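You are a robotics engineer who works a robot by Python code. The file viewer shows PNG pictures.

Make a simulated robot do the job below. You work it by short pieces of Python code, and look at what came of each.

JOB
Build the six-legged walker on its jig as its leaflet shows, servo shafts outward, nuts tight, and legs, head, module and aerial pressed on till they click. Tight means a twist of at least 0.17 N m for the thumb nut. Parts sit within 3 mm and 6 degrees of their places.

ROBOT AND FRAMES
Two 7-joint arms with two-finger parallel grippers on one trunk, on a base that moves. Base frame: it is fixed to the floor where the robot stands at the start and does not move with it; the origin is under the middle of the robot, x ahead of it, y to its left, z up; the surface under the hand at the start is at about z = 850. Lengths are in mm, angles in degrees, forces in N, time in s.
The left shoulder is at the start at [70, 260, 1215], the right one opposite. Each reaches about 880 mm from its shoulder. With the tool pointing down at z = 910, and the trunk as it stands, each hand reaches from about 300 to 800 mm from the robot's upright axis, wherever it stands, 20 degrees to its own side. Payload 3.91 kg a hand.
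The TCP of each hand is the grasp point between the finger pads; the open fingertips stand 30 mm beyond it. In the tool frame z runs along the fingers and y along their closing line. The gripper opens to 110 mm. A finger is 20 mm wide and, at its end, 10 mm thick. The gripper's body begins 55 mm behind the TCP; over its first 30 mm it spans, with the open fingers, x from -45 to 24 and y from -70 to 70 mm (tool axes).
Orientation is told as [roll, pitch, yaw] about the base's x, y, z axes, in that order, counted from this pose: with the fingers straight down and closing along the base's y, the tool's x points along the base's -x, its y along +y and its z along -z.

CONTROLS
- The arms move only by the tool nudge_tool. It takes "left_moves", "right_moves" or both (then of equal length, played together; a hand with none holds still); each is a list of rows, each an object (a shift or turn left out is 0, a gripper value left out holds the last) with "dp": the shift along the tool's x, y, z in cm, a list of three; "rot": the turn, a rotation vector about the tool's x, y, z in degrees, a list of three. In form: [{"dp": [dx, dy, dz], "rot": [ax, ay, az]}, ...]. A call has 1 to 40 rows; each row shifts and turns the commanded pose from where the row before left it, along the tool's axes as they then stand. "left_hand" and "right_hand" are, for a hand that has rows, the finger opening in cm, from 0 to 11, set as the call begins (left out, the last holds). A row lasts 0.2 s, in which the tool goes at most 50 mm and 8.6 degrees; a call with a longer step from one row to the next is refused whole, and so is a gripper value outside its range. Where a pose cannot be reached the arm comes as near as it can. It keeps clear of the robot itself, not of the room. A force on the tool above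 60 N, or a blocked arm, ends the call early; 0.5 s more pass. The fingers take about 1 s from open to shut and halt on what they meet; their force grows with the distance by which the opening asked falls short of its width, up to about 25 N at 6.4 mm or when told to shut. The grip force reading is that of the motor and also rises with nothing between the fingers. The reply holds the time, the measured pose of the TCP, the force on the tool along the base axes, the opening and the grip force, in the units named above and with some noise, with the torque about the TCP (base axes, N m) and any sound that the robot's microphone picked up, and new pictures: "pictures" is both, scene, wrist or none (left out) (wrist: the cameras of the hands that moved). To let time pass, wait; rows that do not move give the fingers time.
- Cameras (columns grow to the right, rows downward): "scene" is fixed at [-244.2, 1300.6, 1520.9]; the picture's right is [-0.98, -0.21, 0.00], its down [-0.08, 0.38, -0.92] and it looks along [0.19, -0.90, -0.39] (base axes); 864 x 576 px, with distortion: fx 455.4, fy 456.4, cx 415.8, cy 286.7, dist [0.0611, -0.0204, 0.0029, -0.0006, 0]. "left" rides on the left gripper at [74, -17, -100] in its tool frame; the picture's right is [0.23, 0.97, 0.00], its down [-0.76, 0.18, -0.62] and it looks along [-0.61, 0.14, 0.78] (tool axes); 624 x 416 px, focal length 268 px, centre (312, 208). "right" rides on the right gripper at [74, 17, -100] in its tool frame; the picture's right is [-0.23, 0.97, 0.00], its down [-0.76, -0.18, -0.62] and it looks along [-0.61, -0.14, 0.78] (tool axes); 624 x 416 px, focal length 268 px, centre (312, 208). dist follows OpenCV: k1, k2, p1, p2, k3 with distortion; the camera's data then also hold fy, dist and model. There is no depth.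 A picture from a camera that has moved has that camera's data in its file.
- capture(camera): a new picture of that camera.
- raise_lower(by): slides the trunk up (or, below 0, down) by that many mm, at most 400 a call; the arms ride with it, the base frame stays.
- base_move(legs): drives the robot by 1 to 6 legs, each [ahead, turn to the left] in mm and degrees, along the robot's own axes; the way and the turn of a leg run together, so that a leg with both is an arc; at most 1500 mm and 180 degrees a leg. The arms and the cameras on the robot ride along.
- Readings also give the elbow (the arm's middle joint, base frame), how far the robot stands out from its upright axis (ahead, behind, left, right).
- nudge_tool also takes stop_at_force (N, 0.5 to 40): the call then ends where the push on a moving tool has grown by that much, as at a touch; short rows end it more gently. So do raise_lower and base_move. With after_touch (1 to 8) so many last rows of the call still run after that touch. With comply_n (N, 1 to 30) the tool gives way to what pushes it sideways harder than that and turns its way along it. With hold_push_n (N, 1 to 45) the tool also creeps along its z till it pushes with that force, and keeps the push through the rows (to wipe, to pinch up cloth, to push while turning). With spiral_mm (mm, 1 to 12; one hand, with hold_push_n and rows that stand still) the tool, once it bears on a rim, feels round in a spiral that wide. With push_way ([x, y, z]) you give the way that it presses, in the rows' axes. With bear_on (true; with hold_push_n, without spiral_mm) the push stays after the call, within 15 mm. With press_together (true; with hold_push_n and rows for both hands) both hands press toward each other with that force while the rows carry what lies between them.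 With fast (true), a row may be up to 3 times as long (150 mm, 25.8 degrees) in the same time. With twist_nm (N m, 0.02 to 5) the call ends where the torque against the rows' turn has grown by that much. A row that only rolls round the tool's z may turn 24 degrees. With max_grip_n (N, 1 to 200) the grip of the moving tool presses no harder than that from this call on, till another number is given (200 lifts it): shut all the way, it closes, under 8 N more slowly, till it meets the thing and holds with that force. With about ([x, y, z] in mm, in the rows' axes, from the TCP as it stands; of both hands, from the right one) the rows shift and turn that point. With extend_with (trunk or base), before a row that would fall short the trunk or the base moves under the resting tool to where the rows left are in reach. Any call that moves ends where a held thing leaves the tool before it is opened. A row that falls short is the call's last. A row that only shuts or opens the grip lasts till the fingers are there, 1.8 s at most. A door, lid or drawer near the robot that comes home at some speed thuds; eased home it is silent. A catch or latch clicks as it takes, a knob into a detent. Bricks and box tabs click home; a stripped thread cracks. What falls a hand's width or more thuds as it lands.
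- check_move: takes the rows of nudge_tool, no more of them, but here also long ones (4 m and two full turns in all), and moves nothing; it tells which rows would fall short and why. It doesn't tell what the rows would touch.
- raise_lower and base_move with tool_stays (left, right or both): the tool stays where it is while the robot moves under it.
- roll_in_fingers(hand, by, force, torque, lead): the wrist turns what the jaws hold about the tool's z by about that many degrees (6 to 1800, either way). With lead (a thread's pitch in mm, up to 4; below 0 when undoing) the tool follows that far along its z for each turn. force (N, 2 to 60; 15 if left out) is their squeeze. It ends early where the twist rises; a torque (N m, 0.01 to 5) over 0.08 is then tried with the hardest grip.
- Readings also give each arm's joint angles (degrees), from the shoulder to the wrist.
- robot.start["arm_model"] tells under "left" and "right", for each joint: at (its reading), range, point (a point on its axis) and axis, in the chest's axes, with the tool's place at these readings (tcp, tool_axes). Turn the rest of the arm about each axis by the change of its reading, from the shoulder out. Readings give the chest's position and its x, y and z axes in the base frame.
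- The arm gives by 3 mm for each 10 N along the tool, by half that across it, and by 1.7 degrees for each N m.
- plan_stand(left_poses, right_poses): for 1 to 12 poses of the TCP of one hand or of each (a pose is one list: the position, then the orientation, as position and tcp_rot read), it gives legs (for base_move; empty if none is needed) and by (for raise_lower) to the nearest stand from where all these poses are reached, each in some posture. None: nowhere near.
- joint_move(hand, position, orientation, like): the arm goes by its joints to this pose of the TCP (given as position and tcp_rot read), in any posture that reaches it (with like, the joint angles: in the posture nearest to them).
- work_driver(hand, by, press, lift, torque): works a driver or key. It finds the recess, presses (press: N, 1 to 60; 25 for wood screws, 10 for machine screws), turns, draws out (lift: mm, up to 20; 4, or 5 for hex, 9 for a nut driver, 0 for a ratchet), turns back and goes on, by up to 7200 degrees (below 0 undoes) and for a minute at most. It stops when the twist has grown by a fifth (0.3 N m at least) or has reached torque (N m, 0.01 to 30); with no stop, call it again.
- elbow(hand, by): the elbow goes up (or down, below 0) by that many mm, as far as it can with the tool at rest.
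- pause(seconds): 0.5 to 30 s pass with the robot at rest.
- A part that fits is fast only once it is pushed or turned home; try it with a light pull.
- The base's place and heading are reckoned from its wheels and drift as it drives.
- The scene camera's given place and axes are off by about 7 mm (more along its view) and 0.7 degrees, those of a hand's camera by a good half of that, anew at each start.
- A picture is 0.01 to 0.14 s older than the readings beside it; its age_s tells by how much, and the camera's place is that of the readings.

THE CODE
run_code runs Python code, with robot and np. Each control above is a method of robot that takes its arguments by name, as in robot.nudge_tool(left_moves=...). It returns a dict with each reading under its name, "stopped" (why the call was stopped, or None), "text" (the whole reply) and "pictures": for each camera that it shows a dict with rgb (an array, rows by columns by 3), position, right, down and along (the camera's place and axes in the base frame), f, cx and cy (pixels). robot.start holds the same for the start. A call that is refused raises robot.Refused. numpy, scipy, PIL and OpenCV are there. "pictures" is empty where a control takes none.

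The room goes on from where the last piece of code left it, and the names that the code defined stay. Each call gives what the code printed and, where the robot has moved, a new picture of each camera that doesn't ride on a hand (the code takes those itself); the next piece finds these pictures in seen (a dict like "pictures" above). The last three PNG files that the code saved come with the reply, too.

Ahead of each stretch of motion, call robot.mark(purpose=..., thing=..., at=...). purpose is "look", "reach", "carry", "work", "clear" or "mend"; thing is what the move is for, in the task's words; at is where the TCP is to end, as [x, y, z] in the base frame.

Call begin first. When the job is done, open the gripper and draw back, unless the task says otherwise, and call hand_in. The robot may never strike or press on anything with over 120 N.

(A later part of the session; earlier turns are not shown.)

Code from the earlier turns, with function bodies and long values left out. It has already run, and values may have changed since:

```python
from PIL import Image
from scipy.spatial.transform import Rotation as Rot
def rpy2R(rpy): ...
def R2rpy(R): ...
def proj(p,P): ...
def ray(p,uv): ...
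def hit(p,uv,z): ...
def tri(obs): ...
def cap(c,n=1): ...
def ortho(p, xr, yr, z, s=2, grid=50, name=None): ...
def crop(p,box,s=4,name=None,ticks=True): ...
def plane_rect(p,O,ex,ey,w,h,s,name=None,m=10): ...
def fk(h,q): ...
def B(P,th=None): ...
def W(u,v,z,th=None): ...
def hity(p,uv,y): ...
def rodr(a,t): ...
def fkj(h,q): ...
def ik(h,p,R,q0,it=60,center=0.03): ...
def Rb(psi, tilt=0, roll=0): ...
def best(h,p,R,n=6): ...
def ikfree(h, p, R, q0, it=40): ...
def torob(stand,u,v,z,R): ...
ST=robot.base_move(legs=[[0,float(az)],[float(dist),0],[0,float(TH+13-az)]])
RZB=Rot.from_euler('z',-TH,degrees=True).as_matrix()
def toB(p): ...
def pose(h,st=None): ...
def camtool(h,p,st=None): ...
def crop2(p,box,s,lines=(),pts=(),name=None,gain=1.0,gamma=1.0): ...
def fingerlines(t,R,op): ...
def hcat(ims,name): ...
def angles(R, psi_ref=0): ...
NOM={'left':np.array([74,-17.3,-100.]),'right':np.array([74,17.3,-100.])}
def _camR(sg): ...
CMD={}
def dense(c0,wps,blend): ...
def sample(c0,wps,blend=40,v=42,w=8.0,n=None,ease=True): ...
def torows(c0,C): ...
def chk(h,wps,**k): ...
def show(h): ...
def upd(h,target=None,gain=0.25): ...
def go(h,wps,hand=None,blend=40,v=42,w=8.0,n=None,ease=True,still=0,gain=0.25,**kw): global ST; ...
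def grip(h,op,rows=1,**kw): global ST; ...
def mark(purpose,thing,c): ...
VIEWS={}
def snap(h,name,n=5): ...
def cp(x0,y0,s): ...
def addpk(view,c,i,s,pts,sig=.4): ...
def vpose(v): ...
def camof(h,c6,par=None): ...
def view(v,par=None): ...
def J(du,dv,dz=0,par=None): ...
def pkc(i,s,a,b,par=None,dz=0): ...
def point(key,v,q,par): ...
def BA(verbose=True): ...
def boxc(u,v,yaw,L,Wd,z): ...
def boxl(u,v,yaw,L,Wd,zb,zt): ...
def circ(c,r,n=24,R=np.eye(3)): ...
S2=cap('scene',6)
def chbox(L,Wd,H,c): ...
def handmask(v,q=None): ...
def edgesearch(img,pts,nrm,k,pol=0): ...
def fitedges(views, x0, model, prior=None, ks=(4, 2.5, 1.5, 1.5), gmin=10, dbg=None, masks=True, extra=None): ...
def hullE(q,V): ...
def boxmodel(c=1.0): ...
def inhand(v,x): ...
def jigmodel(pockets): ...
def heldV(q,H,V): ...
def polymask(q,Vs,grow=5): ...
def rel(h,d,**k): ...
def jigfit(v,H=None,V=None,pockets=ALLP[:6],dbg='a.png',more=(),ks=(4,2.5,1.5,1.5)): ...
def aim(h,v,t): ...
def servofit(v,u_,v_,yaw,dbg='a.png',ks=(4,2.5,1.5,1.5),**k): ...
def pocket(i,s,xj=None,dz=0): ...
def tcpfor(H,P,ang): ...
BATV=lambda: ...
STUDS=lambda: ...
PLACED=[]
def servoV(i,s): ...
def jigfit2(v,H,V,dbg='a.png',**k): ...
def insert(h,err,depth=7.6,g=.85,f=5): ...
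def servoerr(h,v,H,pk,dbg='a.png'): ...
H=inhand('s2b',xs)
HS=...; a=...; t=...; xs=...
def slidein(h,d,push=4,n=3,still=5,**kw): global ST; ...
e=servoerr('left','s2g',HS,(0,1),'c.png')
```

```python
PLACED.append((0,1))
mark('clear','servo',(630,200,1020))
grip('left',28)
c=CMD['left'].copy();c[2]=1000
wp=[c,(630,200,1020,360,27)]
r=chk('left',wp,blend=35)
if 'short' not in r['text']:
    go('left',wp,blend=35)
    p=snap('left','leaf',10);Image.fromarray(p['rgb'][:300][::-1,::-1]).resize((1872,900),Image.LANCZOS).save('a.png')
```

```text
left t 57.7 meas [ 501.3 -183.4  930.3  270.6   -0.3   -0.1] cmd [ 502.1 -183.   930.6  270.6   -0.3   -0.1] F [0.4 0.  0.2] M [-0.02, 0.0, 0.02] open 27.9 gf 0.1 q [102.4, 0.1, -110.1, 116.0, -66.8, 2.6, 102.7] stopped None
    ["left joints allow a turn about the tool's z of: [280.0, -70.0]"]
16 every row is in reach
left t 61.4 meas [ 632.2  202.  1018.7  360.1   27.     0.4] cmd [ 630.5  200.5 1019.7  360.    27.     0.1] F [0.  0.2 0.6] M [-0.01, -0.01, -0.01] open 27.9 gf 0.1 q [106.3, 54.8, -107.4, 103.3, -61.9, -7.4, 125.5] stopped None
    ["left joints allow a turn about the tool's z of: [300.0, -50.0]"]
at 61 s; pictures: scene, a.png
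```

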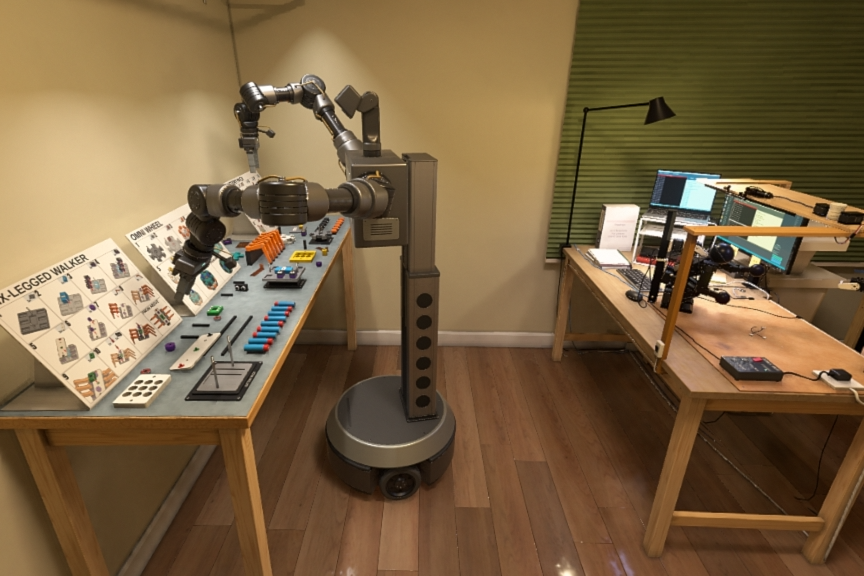

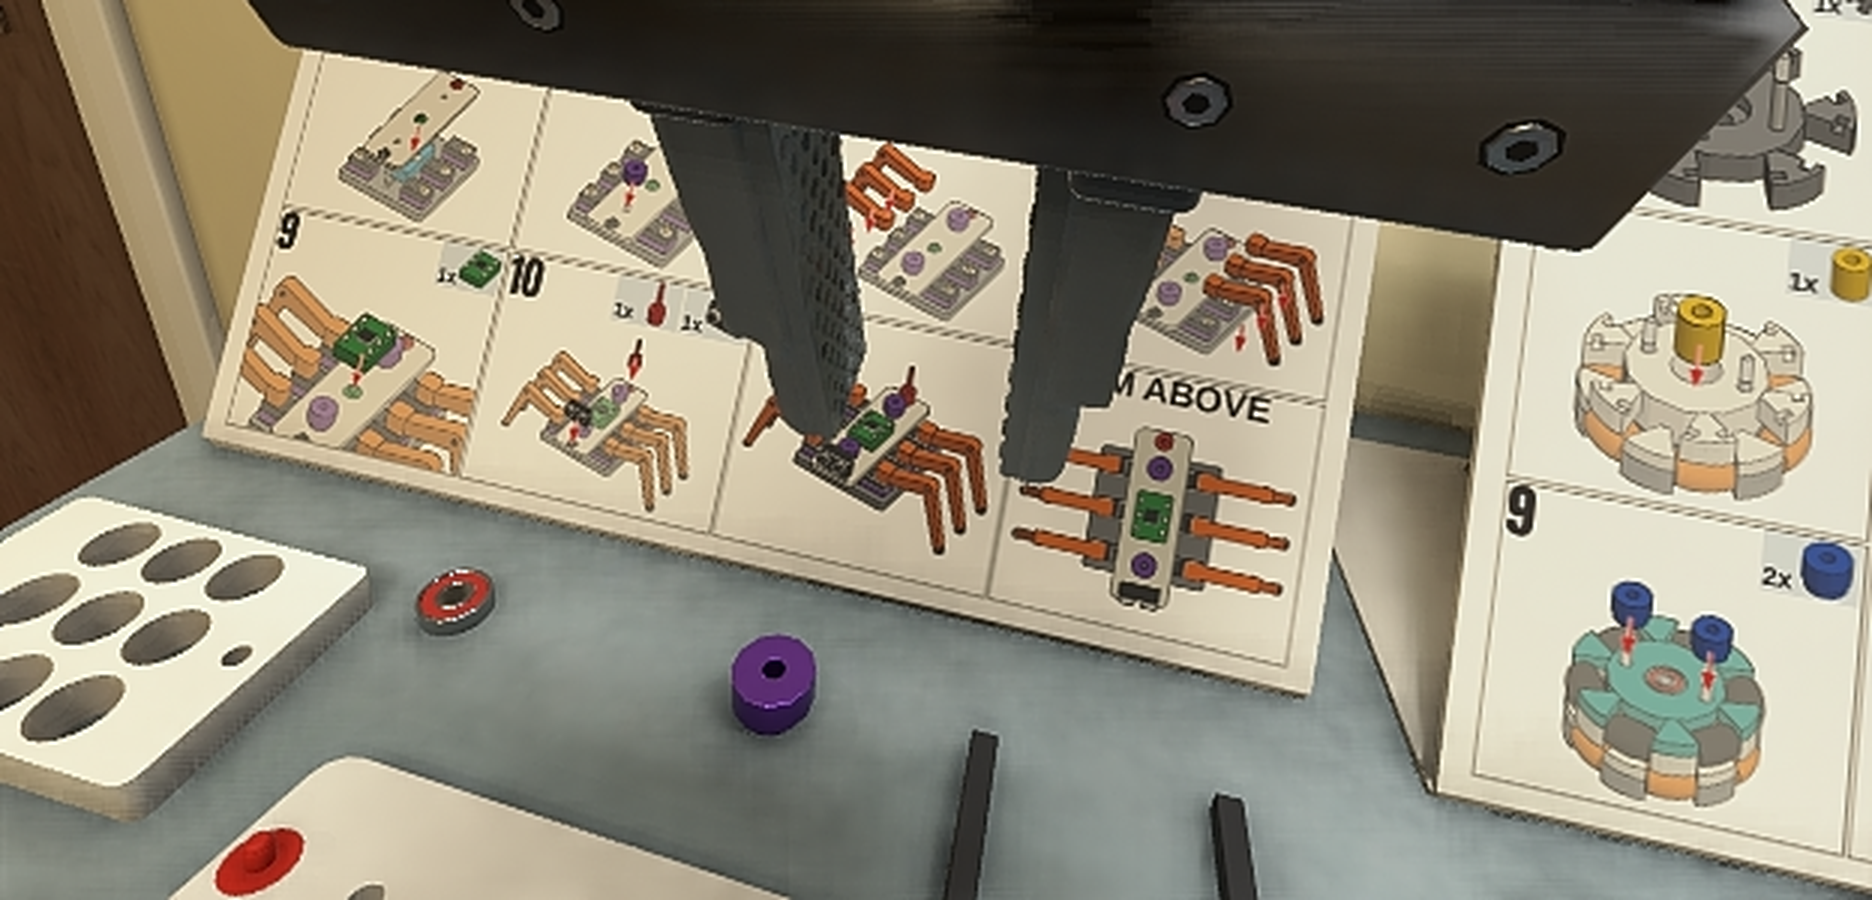

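```python
im=Image.fromarray(VIEWS['leaf']['rgb'][:300][::-1,::-1])
im.crop((240,105,445,215)).resize((205*8,110*8),Image.LANCZOS).save('a.png')
im.crop((70,15,260,180)).resize((190*7,165*7),Image.LANCZOS).save('b.png')
crop2(view('R1'),(240,105,440,200),8,name='c.png',gamma=.75)
```

```text
at 61 s; pictures: a.png, b.png, c.png
```

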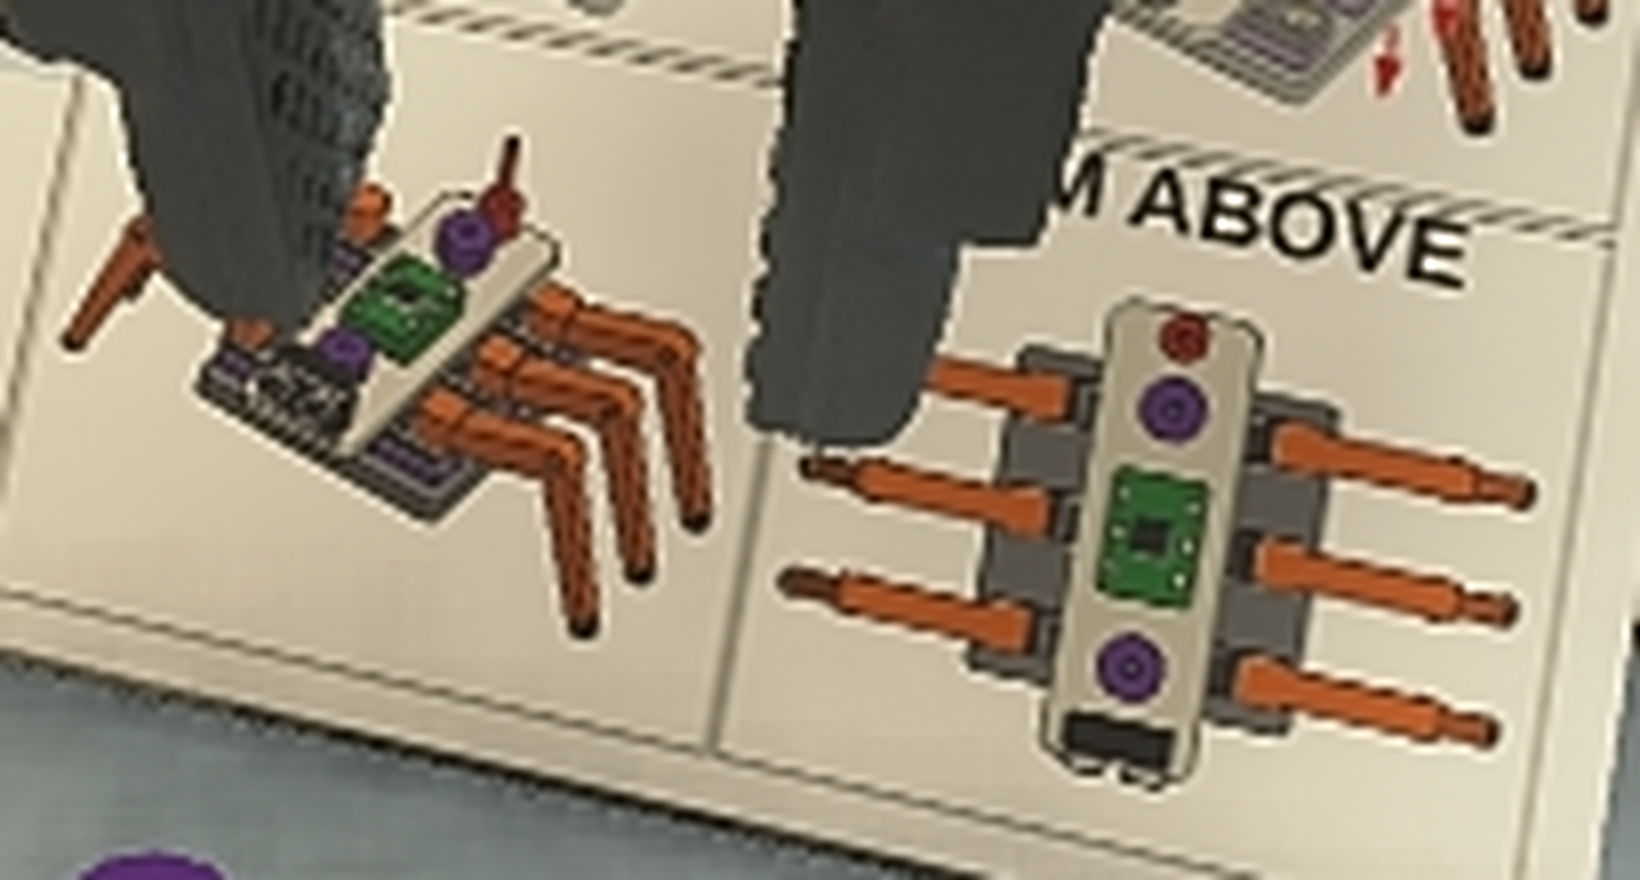

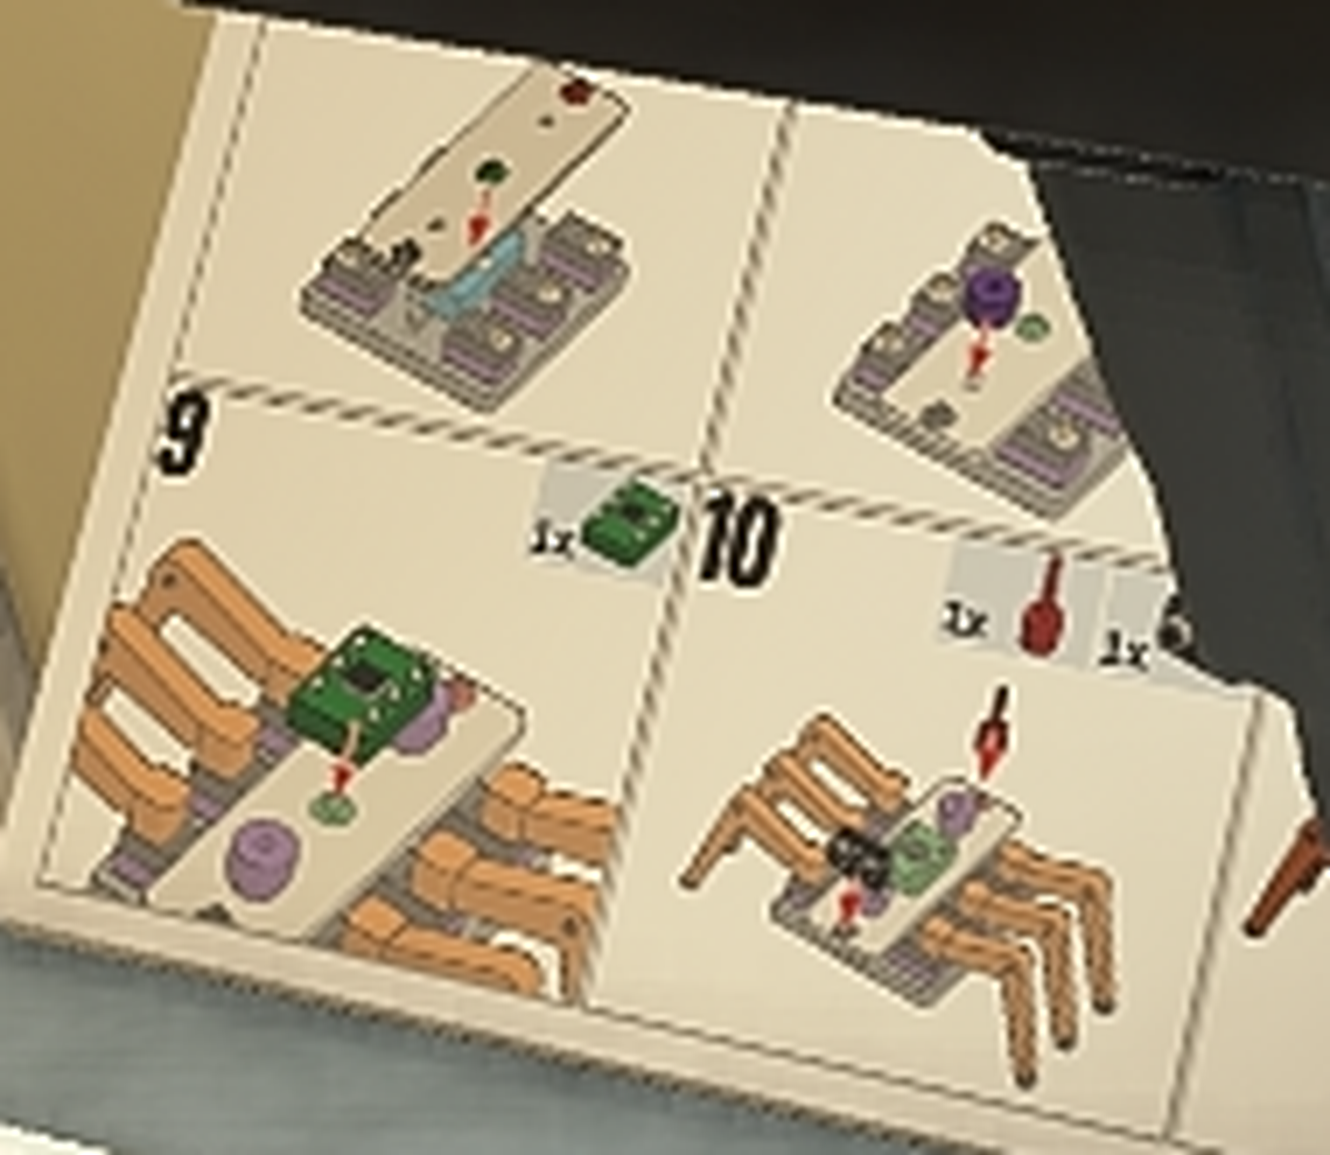

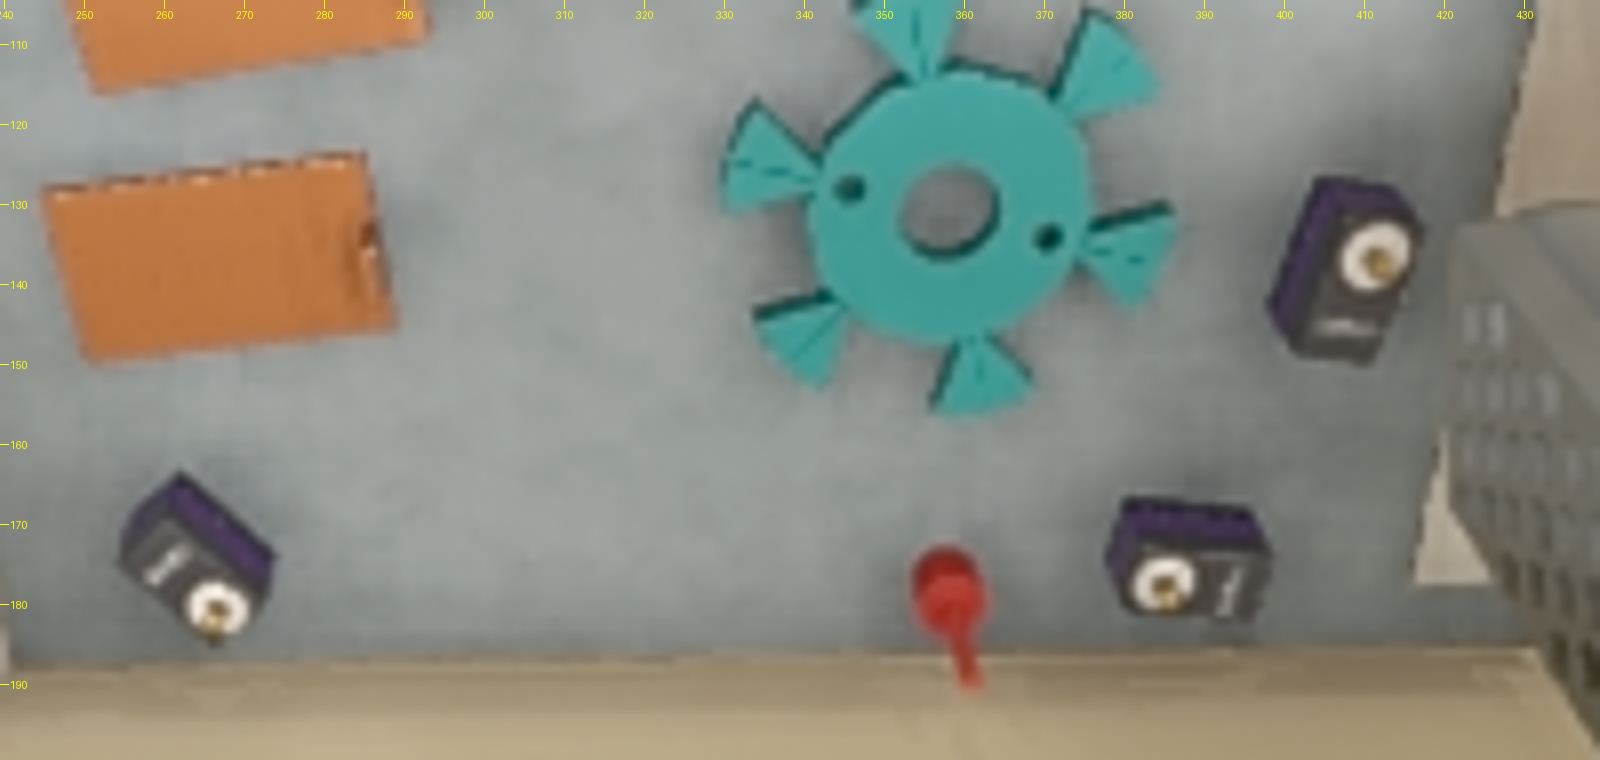

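```python
q=view('R1')
for n,uv in[('s3',(409.5,140)),('s4',(388,177.5)),('s5',(263.5,177))]:
    P=hit(q,uv,876);print(n,P)
xs3=servofit('R1',*hit(q,(409.5,140),876)[:2],-7,None,ks=(3,2,1.5));xs4=servofit('R1',*hit(q,(388,177.5),876)[:2],85,None,ks=(3,2,1.5));xs5=servofit('R1',*hit(q,(263.5,177),876)[:2],45,None,ks=(3,2,1.5))
for n,uv,z in[('wall',(300,187.3),850),('wall',(400,186.3),850),('aer base',(357.6,177),850),('omni BR',(439.5,78),850),('omni foot back',(416.3,177.3),851),('bat BL',(221,96.5),850),('bat foot',(241.5,189),851)]:print(n,hit(q,uv,z))
crop2(q,(0,0,624,300),2.5,boxl(*xs3[:5],850,876)+boxl(*xs4[:5],850,876)+boxl(*xs5[:5],850,876),name='a.png',gamma=.8)
S3=cap('scene',8);hcat([crop(S3,(160,170,270,315),7),crop(S2,(190,150,300,315),6)],'b.png')
# gripper body ends
ql=view('b1');c6=ql['c6'];R=Rb(*c6[3:])
for uv in[(96,215.5),(529,284.5),(22,291),(582,358)]:
    d=R.T@ray(ql,uv);o=R.T@(ql['position']-c6[:3]);print(uv,o+d*(24-o[0])/d[0])
```

```text
s3 [ 820.3 -405.2  876. ]
s4 [ 898.4 -430.7  876. ]
s5 [ 894. -675.  876.]
fit [822.94, -404.93, -7.85, 33.68, 19.64, 26.0, 850.0] n 40 med 0.1
fit [898.77, -427.76, 81.57, 33.69, 19.58, 26.0, 850.0] n 33 med 0.12
fit [895.44, -675.42, 41.49, 33.64, 19.65, 26.0, 850.0] n 34 med 0.13
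wall [ 937.1 -606.1  850. ]
wall [ 937.3 -393.2  850. ]
aer base [ 912.9 -485.5  850. ]
omni BR [ 724.8 -369.3  850. ]
omni foot back [ 914.6 -364.2  851. ]
bat BL [ 748.6 -732.8  850. ]
bat foot [ 939.1 -731.5  851. ]
(96, 215.5) [ 24.  -53.9 -57. ]
(529, 284.5) [ 24.   52.8 -57.2]
(22, 291) [ 24.  -54.  -75.5]
(582, 358) [ 24.   52.1 -75.9]
at 61 s; pictures: a.png, b.png
```

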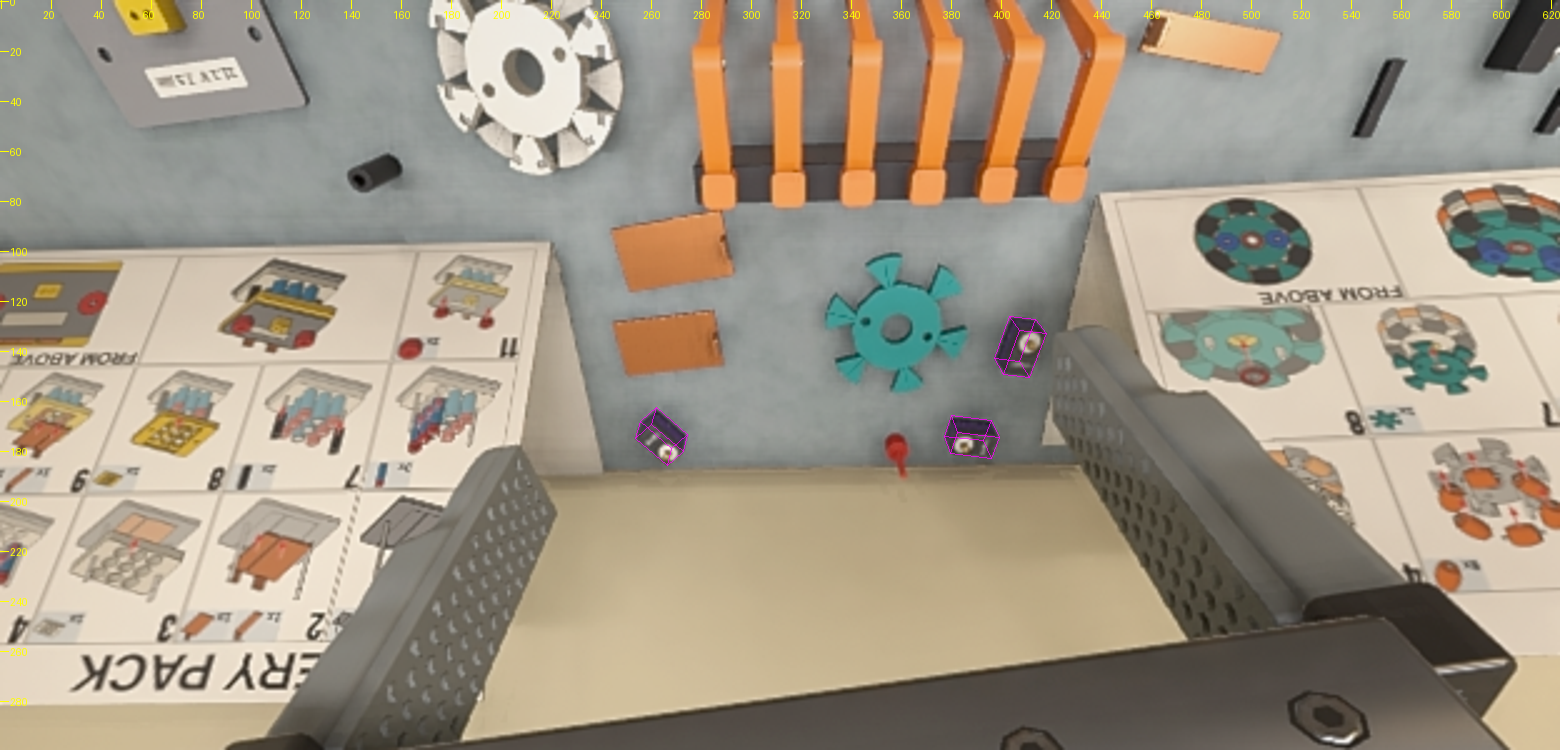

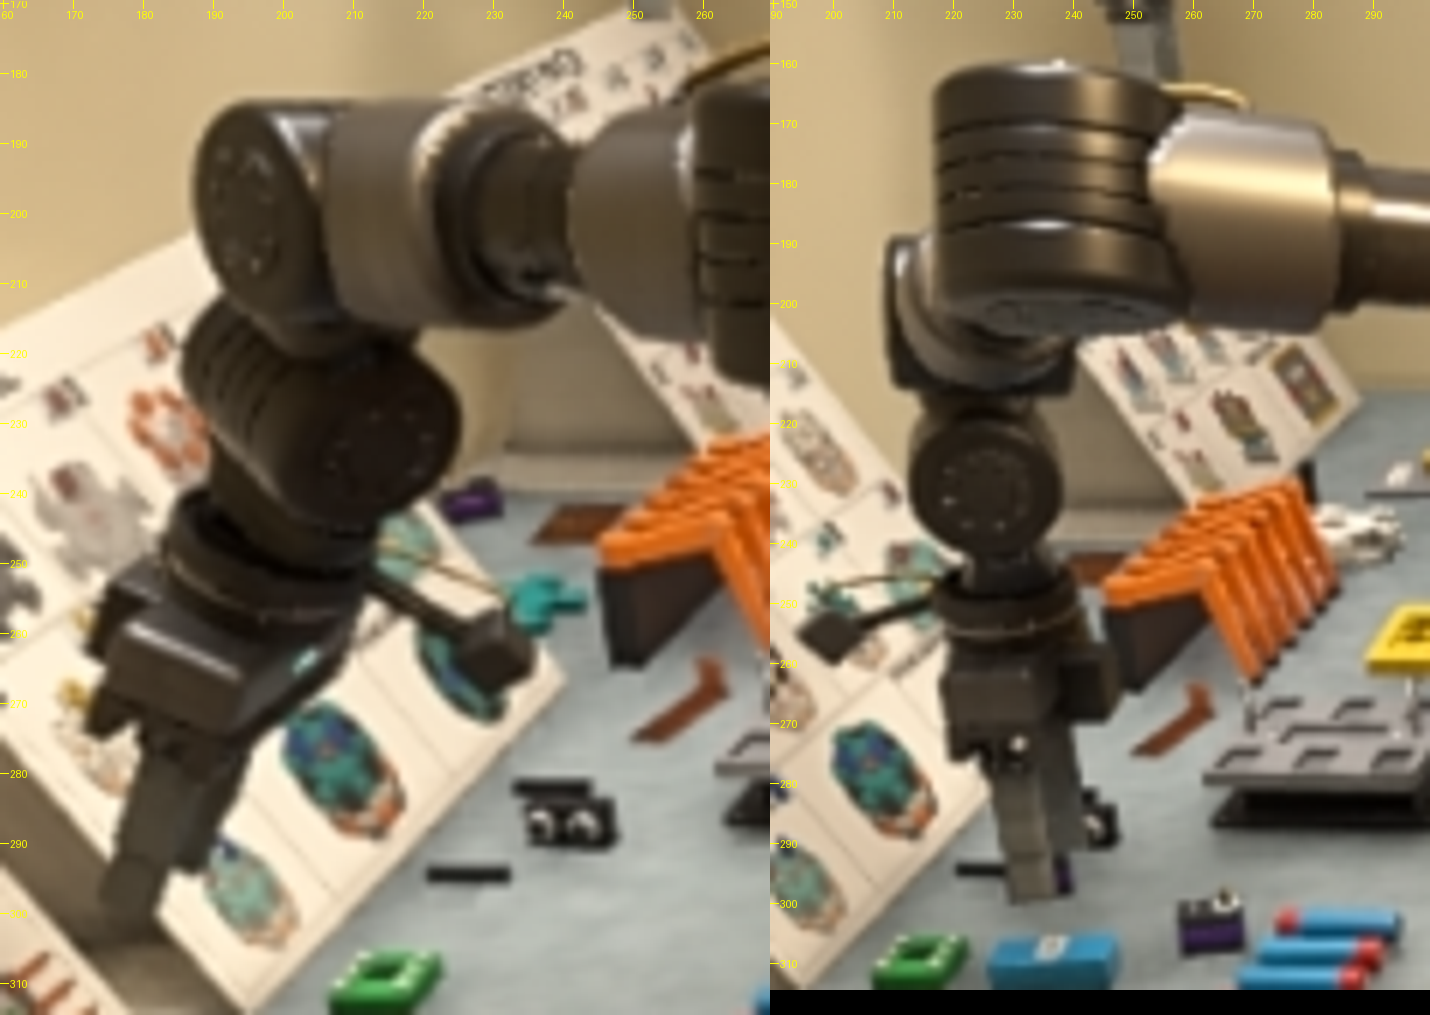

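```python
for uv in[(0,324),(40,305),(575,364),(618,410)]:
    d=R.T@ray(ql,uv);o=R.T@(ql['position']-c6[:3]);print(uv,o+d*(24.5-o[0])/d[0])
# omni leaflet right edge from R1 (edge lies in a vertical plane through BR), scene top corner
q=view('R1');qq=view('L1')
print('omni BL',hit(qq,(352,229.5),850),'omni bottom',hit(qq,(200,179.5),850), hit(q,(620,67.5),850))
def chestT():
    c=np.array(ST['chest position'],float);A=np.array(ST['chest axes'],float).T
    return RZB@c,RZB@A
def boxpts(x,y,z,st=8):
    g=[np.linspace(a,b,max(2,int((b-a)/st)+1)) for a,b in(x,y,z)];P=np.stack(np.meshgrid(*g),-1).reshape(-1,3)
    on=np.zeros(len(P),bool)
    for i,(a,b) in enumerate((x,y,z)):on|=(P[:,i]==a)|(P[:,i]==b)
    return P[on]
def cylpts(r,z0,z1): return np.array([[r*np.cos(t),r*np.sin(t),z] for t in np.linspace(0,2*np.pi,28,endpoint=False) for z in np.linspace(z0,z1,5)])
def handpts(h,op):
    P={'body':boxpts((-25,25),(-56,56),(-112,-56)),'box':boxpts((-47,-25),(-40,40),(-108,-58)),'flange':cylpts(39,-145,-110),
       'cam':np.vstack([boxpts((62,100),(-18,18),(-128,-88))+[0,NOM[h][1],0],boxpts((35,75),(-8,8),(-140,-118))+[0,NOM[h][1]*.7,0]])}
    P['fing']=np.vstack([boxpts((-10,10),(op/2,op/2+10),(8,30),5),boxpts((-12,12),(op/2,op/2+18),(-56,8),6),boxpts((-10,10),(-op/2-10,-op/2),(8,30),5),boxpts((-12,12),(-op/2-18,-op/2),(-56,8),6)])
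    return P
def rectd(P,O,ex,ey,w,hh):
    d=P-O;a=np.clip(d@ex,0,w);b=np.clip(d@ey,0,hh);return np.linalg.norm(d-a[:,None]*ex-b[:,None]*ey,axis=1)
def leaf(BRc,BLc):
    ex=(BLc-BRc)/np.linalg.norm(BLc-BRc);n=np.array([ex[1],-ex[0],0]);return (BRc,ex,n*np.cos(np.radians(60))+np.array([0,0,np.sin(np.radians(60))]),np.linalg.norm(BLc-BRc),315)
def boxd(P,lo,hi): return np.linalg.norm(np.maximum(np.maximum(np.array(lo)-P,P-np.array(hi)),0),axis=1)
OBST={'wall':lambda P:937-P[:,0],'omni':lambda P,L=leaf(np.array([724.8,-369.3,850]),np.array([708,45,850.])):rectd(P,*L)-1.5,
 'batl':lambda P,L=leaf(np.array([750,-1175,850.]),np.array([748.6,-732.8,850.])):rectd(P,*L)-1.5,
 'walkl':lambda P,L=leaf(np.array([733,78,850.]),np.array([731,520,850.])):rectd(P,*L)-1.5,
 'rack':lambda P:np.minimum(boxd(P,(680,-635,850),(722,-385,935)),boxd(P,(570,-635,850),(685,-385,965))),
 'aer':lambda P:np.minimum(boxd(P,(904,-495,850),(922,-476,875)),boxd(P,(910,-488.5,850),(916,-482.5,912))),'table':lambda P:P[:,2]-850}
def solve(h,c,q0,free7=False,it=25):
    t,A=chestT();return (ikfree if free7 else ik)(h,A.T@(np.array(c[:3])-t),A.T@Rb(*c[3:]),q0,it)
def clear(h,c,q,op,skip=()):
    R=Rb(*c[3:]);t,A=chestT();ps=fkj(h,q)[3]@A.T+t;out={}
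    parts={k:(np.array(c[:3])+P@R.T,0) for k,P in handpts(h,op).items()}
    Jm=fkj(h,q)[2];a6=A@Jm[3:,5]/200;a5=A@Jm[3:,4]/200
    e1=np.cross(a6,R[:,2]);e1/=np.linalg.norm(e1);parts['j6']=(ps[5]+cylpts(40,-50,50)@np.array([e1,np.cross(a6,e1),a6]),0)
    e1=np.cross(a5,a6);e1/=np.linalg.norm(e1);parts['j5']=(ps[4]+cylpts(47,-55,55)@np.array([e1,np.cross(a5,e1),a5]),0)
    parts['fore']=(np.linspace(ps[3],ps[4],12),48);parts['elbow']=(ps[3][None],80)
    for o,f in OBST.items():
        if o in skip:continue
        out[o]=min((round(float(f(P).min()-r),1),k) for k,(P,r) in parts.items())
    return out
def tipgrasp(P,psi,tilt,roll=0):
    R=Rb(psi,tilt,roll);return np.r_[np.array(P)-R[:,2]*30,psi,tilt,roll]
qs=[87,30,-100,60,-62,-15,0]
for nm,P,psi in[('s4',(898.8,-427.8,865),-8.4),('s5',(895.4,-675.4,865),-48.5),('s3',(823,-405,865),82.2),('s3side',(823,-405,865),-7.8),('s5side',(895.4,-675.4,865),41.5)]:
    for tl in(0,10,15,20,25,30,35,40,50):
        c=tipgrasp(P,psi,tl);qq_,e,m,_=solve('right',c,qs,True,40)
        cl=clear('right',c,qq_,48 if 'side' not in nm else 32,skip=('table','walkl'))
        print(nm,tl,'e%.0f m%.0f'%(e,m),qq_.round(),{k:v for k,v in cl.items() if v[0]<35})
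```

```text
(0, 324) [ 24.5 -52.5 -81. ]
(40, 305) [ 24.5 -49.8 -77.7]
(575, 364) [ 24.5  48.2 -77.6]
(618, 410) [ 24.5  50.6 -85.2]
omni BL [710.9  49.1 850. ] omni bottom [ 722.2 -299.5  850. ] [713.5 -86.4 850. ]
s4 0 e0 m19 [ 69.   7.   3.  21. -39. -90.  52.] {'wall': (-25.3, 'j6'), 'omni': (10.4, 'j6'), 'aer': (12.6, 'fing')}
s4 10 e0 m9 [ 78.  12. -45.  16. -75. -46. 100.] {'wall': (1.7, 'box'), 'omni': (8.0, 'cam'), 'aer': (13.1, 'fing')}
s4 15 e0 m10 [ 83.  18. -87.  40. -74. -15. 130.] {'wall': (10.0, 'box'), 'omni': (-1.0, 'j6'), 'aer': (13.2, 'fing')}
s4 20 e0 m13 [ 82.  22. -88.  52. -71. -20. 137.] {'wall': (18.4, 'box'), 'omni': (0.4, 'j6'), 'aer': (13.2, 'fing')}
s4 25 e0 m15 [ 80.  25. -86.  60. -69. -27. 139.] {'wall': (24.3, 'fing'), 'omni': (1.6, 'j6'), 'rack': (32.2, 'cam'), 'aer': (13.3, 'fing')}
s4 30 e0 m16 [ 77.  28. -82.  66. -68. -36. 140.] {'wall': (24.7, 'fing'), 'omni': (1.5, 'j6'), 'rack': (19.5, 'cam'), 'aer': (13.4, 'fing')}
s4 35 e0 m18 [ 72.  29. -74.  71. -66. -46. 137.] {'wall': (25.1, 'fing'), 'omni': (1.5, 'cam'), 'rack': (6.4, 'cam'), 'aer': (13.5, 'fing')}
s4 40 e0 m21 [ 65.  30. -65.  75. -63. -56. 130.] {'wall': (25.7, 'fing'), 'omni': (1.4, 'cam'), 'rack': (0.4, 'cam'), 'aer': (13.7, 'fing')}
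s4 50 e0 m43 [ 57.  33. -63.  84. -41. -67. 114.] {'wall': (26.9, 'fing'), 'omni': (-1.4, 'cam'), 'rack': (0.0, 'cam'), 'aer': (14.1, 'fing')}
s5 0 e0 m20 [ 66.  26.  11.  22. -29. -91.  62.] {'wall': (-19.5, 'box'), 'batl': (0.8, 'j6')}
s5 10 e0 m21 [ 67.  30.  -6.  23. -63. -77.  99.] {'wall': (-8.9, 'box'), 'batl': (0.2, 'j5')}
s5 15 e0 m9 [ 78.  32. -60.  20. -75. -36. 129.] {'wall': (-3.3, 'box'), 'batl': (23.3, 'j5')}
s5 20 e0 m8 [ 78.  36. -73.  36. -76. -31. 144.] {'wall': (2.3, 'box'), 'batl': (34.0, 'body')}
s5 25 e0 m9 [ 77.  38. -75.  45. -75. -35. 151.] {'wall': (8.1, 'box')}
s5 30 e0 m9 [ 74.  40. -72.  51. -75. -42. 154.] {'wall': (10.4, 'fing')}
s5 35 e0 m9 [ 69.  40. -64.  56. -75. -53. 153.] {'wall': (10.7, 'fing')}
s5 40 e0 m12 [ 59.  39. -45.  61. -72. -69. 144.] {'wall': (11.1, 'fing')}
s5 50 e0 m33 [ 49.  40. -41.  72. -49. -82. 126.] {'wall': (11.9, 'fing'), 'rack': (20.9, 'elbow')}
s3 0 e0 m13 [  92.   17. -115.   53.  -71.   16.   58.] {'omni': (-1.1, 'box')}
s3 10 e0 m17 [  90.   25. -107.   60.  -67.   14.   57.] {'omni': (0.7, 'box')}
s3 15 e0 m20 [  88.   29. -103.   63.  -64.   14.   56.] {'omni': (9.3, 'box')}
s3 20 e0 m22 [ 86.  33. -99.  65. -62.  14.  55.] {'omni': (18.0, 'box')}
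s3 25 e0 m24 [ 83.  36. -95.  66. -60.  14.  53.] {'omni': (26.6, 'box')}
s3 30 e0 m26 [ 80.  38. -91.  67. -58.  16.  51.] {}
s3 35 e0 m28 [ 77.  40. -87.  67. -56.  17.  49.] {'rack': (34.7, 'body')}
s3 40 e0 m31 [ 74.  42. -83.  67. -53.  19.  46.] {'rack': (32.9, 'body')}
s3 50 e0 m35 [ 67.  44. -76.  66. -49.  25.  42.] {'rack': (28.7, 'body')}
s3side 0 e0 m12 [  92.   17. -115.   53.  -72.   16.  148.] {'omni': (-1.1, 'body')}
s3side 10 e0 m15 [  92.   23. -109.   69.  -69.   -1.  157.] {'omni': (-1.4, 'body'), 'rack': (19.8, 'cam')}
s3side 15 e0 m15 [  91.   25. -107.   75.  -69.   -9.  160.] {'omni': (-1.5, 'body'), 'rack': (8.6, 'cam')}
s3side 20 e0 m16 [  90.   27. -106.   80.  -68.  -17.  163.] {'omni': (-1.4, 'body'), 'rack': (0.0, 'cam')}
s3side 25 e0 m16 [  89.   28. -105.   85.  -68.  -24.  166.] {'omni': (-1.4, 'body'), 'rack': (0.0, 'cam')}
s3side 30 e0 m15 [  87.   28. -104.   88.  -69.  -31.  168.] {'omni': (-1.5, 'body'), 'rack': (0.0, 'cam')}
s3side 35 e0 m15 [  86.   29. -103.   91.  -69.  -39.  170.] {'omni': (-1.4, 'body'), 'rack': (0.0, 'cam')}
s3side 40 e0 m14 [  83.   29. -102.   94.  -70.  -47.  172.] {'omni': (-1.5, 'body'), 'rack': (0.0, 'cam')}
s3side 50 e0 m33 [ 43.  30. -47.  99. -51. -82. 114.] {'omni': (-1.5, 'body'), 'rack': (-29.5, 'elbow')}
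s5side 0 e30 m0 [  93.   28. -147.   32.  -48.   48.   83.] {'wall': (-20.1, 'box'), 'batl': (0.2, 'cam')}
s5side 10 e0 m12 [  89.   31. -135.   24.  -54.   44.   71.] {'wall': (-8.1, 'box'), 'batl': (-1.4, 'cam')}
s5side 15 e0 m24 [  87.   37. -116.   27.  -60.   31.   62.] {'wall': (-1.8, 'box'), 'batl': (-0.4, 'j6')}
s5side 20 e0 m22 [  84.   43. -100.   33.  -62.   21.   57.] {'wall': (4.6, 'box'), 'batl': (-1.5, 'j6')}
s5side 25 e0 m24 [ 80.  48. -90.  40. -60.  16.  56.] {'wall': (11.0, 'box'), 'batl': (-1.4, 'cam')}
s5side 30 e0 m27 [ 76.  52. -83.  46. -57.  14.  56.] {'wall': (17.6, 'box'), 'batl': (-1.5, 'j6')}
s5side 35 e0 m31 [ 71.  55. -77.  50. -53.  14.  56.] {'wall': (18.2, 'fing'), 'batl': (-1.5, 'cam')}
s5side 40 e0 m35 [ 66.  58. -72.  54. -49.  15.  56.] {'wall': (18.6, 'fing'), 'batl': (-1.5, 'body')}
s5side 50 e0 m45 [ 56.  61. -63.  57. -39.  19.  55.] {'wall': (19.6, 'fing'), 'batl': (-1.5, 'cam')}
at 61 s; pictures: none, as the robot has not moved
```

```python
def toolpt(v,uv,x=10):
    q=view(v);c6=q['c6'];R=Rb(*c6[3:]);d=R.T@ray(q,uv);o=R.T@(q['position']-c6[:3]);return o+d*(x-o[0])/d[0]
c=cp(200,60,6)
for xy in[(590,497),(500,482),(462,505),(440,635),(385,637),(368,690),(355,770),(285,1020)]:print(toolpt('s1d',c(*xy))+[0,18.9/2,0])
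OBST['aer']=lambda P:np.minimum(np.hypot(np.maximum(np.hypot(P[:,0]-913,P[:,1]+485.5)-9,0),np.maximum(P[:,2]-875,0)),np.hypot(np.maximum(np.hypot(P[:,0]-913,P[:,1]+485.5)-3,0),np.maximum(P[:,2]-912,0)))
for tl in(12,15,20,25,30):
    for off,du in[(0,0),(8,-2),(14,-4),(20,-5)]:
        psi=-8.4;Rz=Rot.from_euler('z',psi,degrees=True).as_matrix()
        c=tipgrasp(np.array([898.8,-427.8,865])+Rz@[du,-off,0],psi,tl);qq_,e,m,_=solve('right',c,[82,22,-95,52,-71,-15,137],True,40)
        cl=clear('right',c,qq_,42+2*off,skip=('table','walkl','batl'))
        print(tl,off,'e%.0f m%.0f'%(e,m),qq_.round(),{k:v for k,v in cl.items() if v[0]<35})
```

```text
[10.  -1.4 29.5]
[10.  -9.2 28.7]
[ 10.  -11.9  22.8]
[ 10.  -11.4   1.6]
[ 10.  -15.1  -0.2]
[ 10.  -15.2  -7.4]
[ 10.  -14.7 -16.7]
[ 10.  -14.8 -39.7]
12 0 e0 m13 [  87.   15. -102.   34.  -71.    1.  132.] {'wall': (5.0, 'box'), 'omni': (0.5, 'j6'), 'aer': (18.2, 'fing')}
12 8 e0 m13 [  87.   17. -102.   38.  -71.    0.  134.] {'wall': (8.1, 'box'), 'omni': (3.2, 'j6'), 'aer': (7.7, 'fing')}
12 14 e0 m14 [  87.   18. -103.   41.  -70.   -0.  135.] {'wall': (11.0, 'box'), 'omni': (7.8, 'j6'), 'aer': (7.7, 'fing')}
12 20 e0 m14 [  87.   20. -103.   43.  -70.   -0.  136.] {'wall': (12.8, 'box'), 'omni': (12.8, 'j6'), 'aer': (9.7, 'fing')}
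15 0 e0 m14 [  86.   18. -100.   43.  -70.   -6.  136.] {'wall': (10.0, 'box'), 'omni': (-0.9, 'j6'), 'aer': (18.2, 'fing')}
15 8 e0 m15 [  87.   20. -100.   46.  -69.   -6.  138.] {'wall': (13.1, 'box'), 'omni': (1.9, 'j6'), 'aer': (7.8, 'fing')}
15 14 e0 m15 [  87.   21. -101.   49.  -69.   -6.  139.] {'wall': (16.0, 'box'), 'omni': (5.4, 'j6'), 'aer': (7.8, 'fing')}
15 20 e0 m15 [  87.   22. -101.   50.  -69.   -6.  139.] {'wall': (17.8, 'box'), 'omni': (11.2, 'j6'), 'aer': (9.8, 'fing')}
20 0 e0 m16 [ 85.  22. -97.  54. -68. -14. 141.] {'wall': (18.4, 'box'), 'omni': (-0.6, 'j6'), 'aer': (18.3, 'fing')}
20 8 e0 m16 [ 85.  24. -98.  56. -68. -14. 142.] {'wall': (21.6, 'box'), 'omni': (3.0, 'j6'), 'aer': (8.1, 'fing')}
20 14 e0 m17 [ 86.  25. -98.  58. -67. -14. 142.] {'wall': (24.4, 'box'), 'omni': (7.9, 'j6'), 'aer': (8.1, 'fing')}
20 20 e0 m17 [ 86.  26. -98.  59. -67. -14. 143.] {'wall': (26.3, 'box'), 'omni': (13.2, 'j6'), 'aer': (10.0, 'fing')}
25 0 e0 m18 [ 83.  25. -95.  61. -66. -22. 144.] {'wall': (24.7, 'fing'), 'omni': (0.5, 'j6'), 'rack': (32.2, 'cam'), 'aer': (18.5, 'fing')}
25 8 e0 m18 [ 84.  26. -95.  63. -66. -22. 144.] {'wall': (26.7, 'fing'), 'omni': (4.2, 'j6'), 'rack': (29.3, 'cam'), 'aer': (8.4, 'fing')}
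25 14 e0 m18 [ 84.  28. -95.  65. -66. -22. 145.] {'wall': (28.7, 'fing'), 'omni': (10.2, 'j6'), 'rack': (26.6, 'cam'), 'aer': (8.4, 'fing')}
25 20 e0 m18 [ 84.  28. -96.  66. -66. -22. 145.] {'wall': (29.7, 'fing'), 'omni': (16.1, 'j6'), 'rack': (24.9, 'cam'), 'aer': (10.4, 'fing')}
30 0 e0 m19 [ 81.  27. -92.  67. -65. -30. 145.] {'wall': (25.1, 'fing'), 'omni': (0.2, 'j6'), 'rack': (19.5, 'cam'), 'aer': (18.7, 'fing')}
30 8 e0 m19 [ 81.  29. -92.  69. -65. -30. 145.] {'wall': (27.1, 'fing'), 'omni': (7.8, 'j6'), 'rack': (16.9, 'cam'), 'aer': (8.7, 'fing')}
30 14 e0 m19 [ 81.  30. -93.  70. -65. -30. 146.] {'wall': (29.1, 'fing'), 'omni': (10.6, 'body'), 'rack': (14.7, 'cam'), 'aer': (8.8, 'fing')}
30 20 e0 m19 [ 81.  31. -93.  71. -65. -30. 146.] {'wall': (30.1, 'fing'), 'omni': (13.2, 'body'), 'rack': (13.3, 'cam'), 'aer': (10.7, 'fing')}
at 61 s; pictures: none, as the robot has not moved
```

```python
def handpts(h,op):
    P={'body':boxpts((-25,25),(-55,55),(-112,-56)),'box':boxpts((-47,-25),(-40,40),(-108,-58)),'flange':cylpts(39,-145,-110),
       'cam':np.vstack([boxpts((62,100),(-18,18),(-128,-88))+[0,NOM[h][1],0],boxpts((35,75),(-8,8),(-140,-118))+[0,NOM[h][1]*.7,0]])}
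    P['fing']=np.vstack([boxpts((-10,10),(op/2,op/2+12),(0,30),4),boxpts((-12,12),(op/2,op/2+15.5),(-56,0),5),boxpts((-10,10),(-op/2-12,-op/2),(0,30),4),boxpts((-12,12),(-op/2-15.5,-op/2),(-56,0),5)])
    return P
q0=np.array(ST['right_joint angles']);t,A=chestT()
for tgt in[(600,-560,1200,0,0,0),(560,-780,1150,0,0,0),(600,-700,1150,0,10,0),(700,-560,1150,0,15,0),(760,-520,1080,-8,23,0)]:
    q1,e,m,_=solve('right',np.array(tgt,float),[110,45,-115,95,-70,20,135],False,50)
    print(tgt,'e%.0f m%.0f'%(e,m),q1.round())
    for s in np.linspace(0,1,7)[1:-1]:
        qq=q0+(q1-q0)*s;p,Rt,_,ps=fkj('right',qq);P=A@p+t
        d=P-CMD['right'][:3];u_=np.array(tgt[:3])-CMD['right'][:3];u_/=np.linalg.norm(u_)
        print('   ',P.round(),angles(A@Rt).round(),'off',round(np.linalg.norm(d-u_*(d@u_))),'elbow',(A@ps[3]+t).round())
```

```text
(600, -560, 1200, 0, 0, 0) e0 m0 [ 151.   48. -127.  119.  -84.   39.  162.]
    [ 614. -742. 1249.] [-15.   6. -11.] off 179 elbow [ 327. -804. 1466.]
    [ 564. -780. 1165.] [-26.  -3. -28.] off 226 elbow [ 272. -880. 1355.]
    [ 577. -705. 1095.] [-19. -12. -40.] off 177 elbow [ 316. -898. 1250.]
    [ 599. -596. 1091.] [ -4. -14. -40.] off 110 elbow [ 413. -867. 1232.]
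    [ 603. -537. 1130.] [  4. -10. -24.] off 70 elbow [ 478. -811. 1316.]
(560, -780, 1150, 0, 0, 0) e124 m0 [ 170.   68. -147.  126.  -84.   23.  151.]
    [ 604. -760. 1263.] [-14.   9.  -6.] off 98 elbow [ 310. -794. 1482.]
    [ 536. -822. 1177.] [-28.   4. -21.] off 41 elbow [ 231. -872. 1375.]
    [ 543. -767. 1086.] [-25.  -3. -32.] off 65 elbow [ 252. -903. 1263.]
    [ 577. -675. 1062.] [-11.  -3. -34.] off 122 elbow [ 333. -896. 1223.]
    [ 596. -631. 1091.] [ -1.   3. -22.] off 113 elbow [ 394. -872. 1276.]
(600, -700, 1150, 0, 10, 0) e31 m0 [ 170.   68. -147.  126.  -84.   20.  149.]
    [ 605. -762. 1264.] [-14.   9.  -6.] off 129 elbow [ 310. -794. 1482.]
    [ 538. -827. 1177.] [-29.   6. -20.] off 92 elbow [ 230. -872. 1376.]
    [ 546. -774. 1084.] [-25.  -1. -31.] off 15 elbow [ 251. -903. 1263.]
    [ 583. -683. 1060.] [-12.  -1. -33.] off 85 elbow [ 331. -896. 1223.]
    [ 606. -638. 1090.] [ -2.   5. -21.] off 84 elbow [ 393. -872. 1275.]
(700, -560, 1150, 0, 15, 0) e0 m4 [ 137.   50. -121.  112.  -80.   15.  159.]
    [ 629. -751. 1245.] [-15.   8.  -8.] off 176 elbow [ 337. -800. 1468.]
    [ 584. -811. 1157.] [-29.   3. -22.] off 267 elbow [ 280. -876. 1364.]
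    [ 602. -754. 1065.] [-28.  -5. -31.] off 231 elbow [ 313. -898. 1258.]
    [ 644. -644. 1039.] [-17.  -6. -32.] off 125 elbow [ 404. -872. 1220.]
    [ 676. -564. 1071.] [ -6.   2. -21.] off 39 elbow [ 485. -816. 1277.]
(760, -520, 1080, -8, 23, 0) e0 m2 [ 120.   45. -114.  107.  -77.   -4.  170.]
    [ 642. -757. 1232.] [-16.   9.  -7.] off 170 elbow [ 349. -801. 1462.]
    [ 603. -825. 1132.] [-34.   4. -18.] off 280 elbow [ 299. -876. 1357.]
    [ 621. -772. 1023.] [-36.  -4. -24.] off 280 elbow [ 332. -895. 1248.]
    [ 670. -655.  978.] [-28.  -6. -25.] off 191 elbow [ 423. -862. 1199.]
    [ 716. -554. 1001.] [-18.   4. -17.] off 89 elbow [ 516. -793. 1239.]
at 61 s; pictures: none, as the robot has not moved
```

```python
tgt=np.array([735,-500,1095,0,20,0.])
q1,e,m,_=solve('right',tgt,[110,45,-115,95,-70,20,135],False,50);print(q1.round(),e,m)
mark('reach','servo',(880,-441,893))
try:
    ST=robot.joint_move(hand='right',position=[float(x) for x in W(*tgt[:3])],orientation=[float(x) for x in R2rpy(RZB.T@Rb(*tgt[3:]))],like=[float(x) for x in q1])
    upd('right',tgt);show('right');show('left');print(ST['chest position'])
    p=snap('right','r2',8);crop2(view('r2'),(0,0,624,300),2.5,boxl(*xs3[:5],850,876)+boxl(*xs4[:5],850,876)+boxl(*xs5[:5],850,876),name='a.png',gamma=.8)
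except robot.Refused as ex: print('refused',ex)
```

```text
[ 123.   44. -115.  111.  -76.    2.  167.] 1.7163955810829407e-13 5.329910428583332
right t 67.4 meas [ 736.1 -499.7 1094.2    0.2   19.9   -0. ] cmd [ 735.3 -499.9 1094.8    0.    20.    -0. ] F [ 0.9  0.3 -0.1] M [0.0, 0.0, 0.0] open 110.0 gf 0.0 q [124.1, 43.9, -115.6, 111.2, -75.7, 2.6, 166.7] stopped None
left t 67.4 meas [ 632.3  202.  1018.5  360.    27.     0.4] cmd [ 630.5  200.5 1019.7  360.    27.     0.1] F [0.  0.  0.2] M [-0.01, -0.03, -0.02] open 27.9 gf 0.0 q [107.8, 54.5, -109.1, 103.3, -61.2, -6.8, 125.8] stopped None
[176.3, -257.3, 1217.8]
at 67 s; pictures: scene, a.png
```

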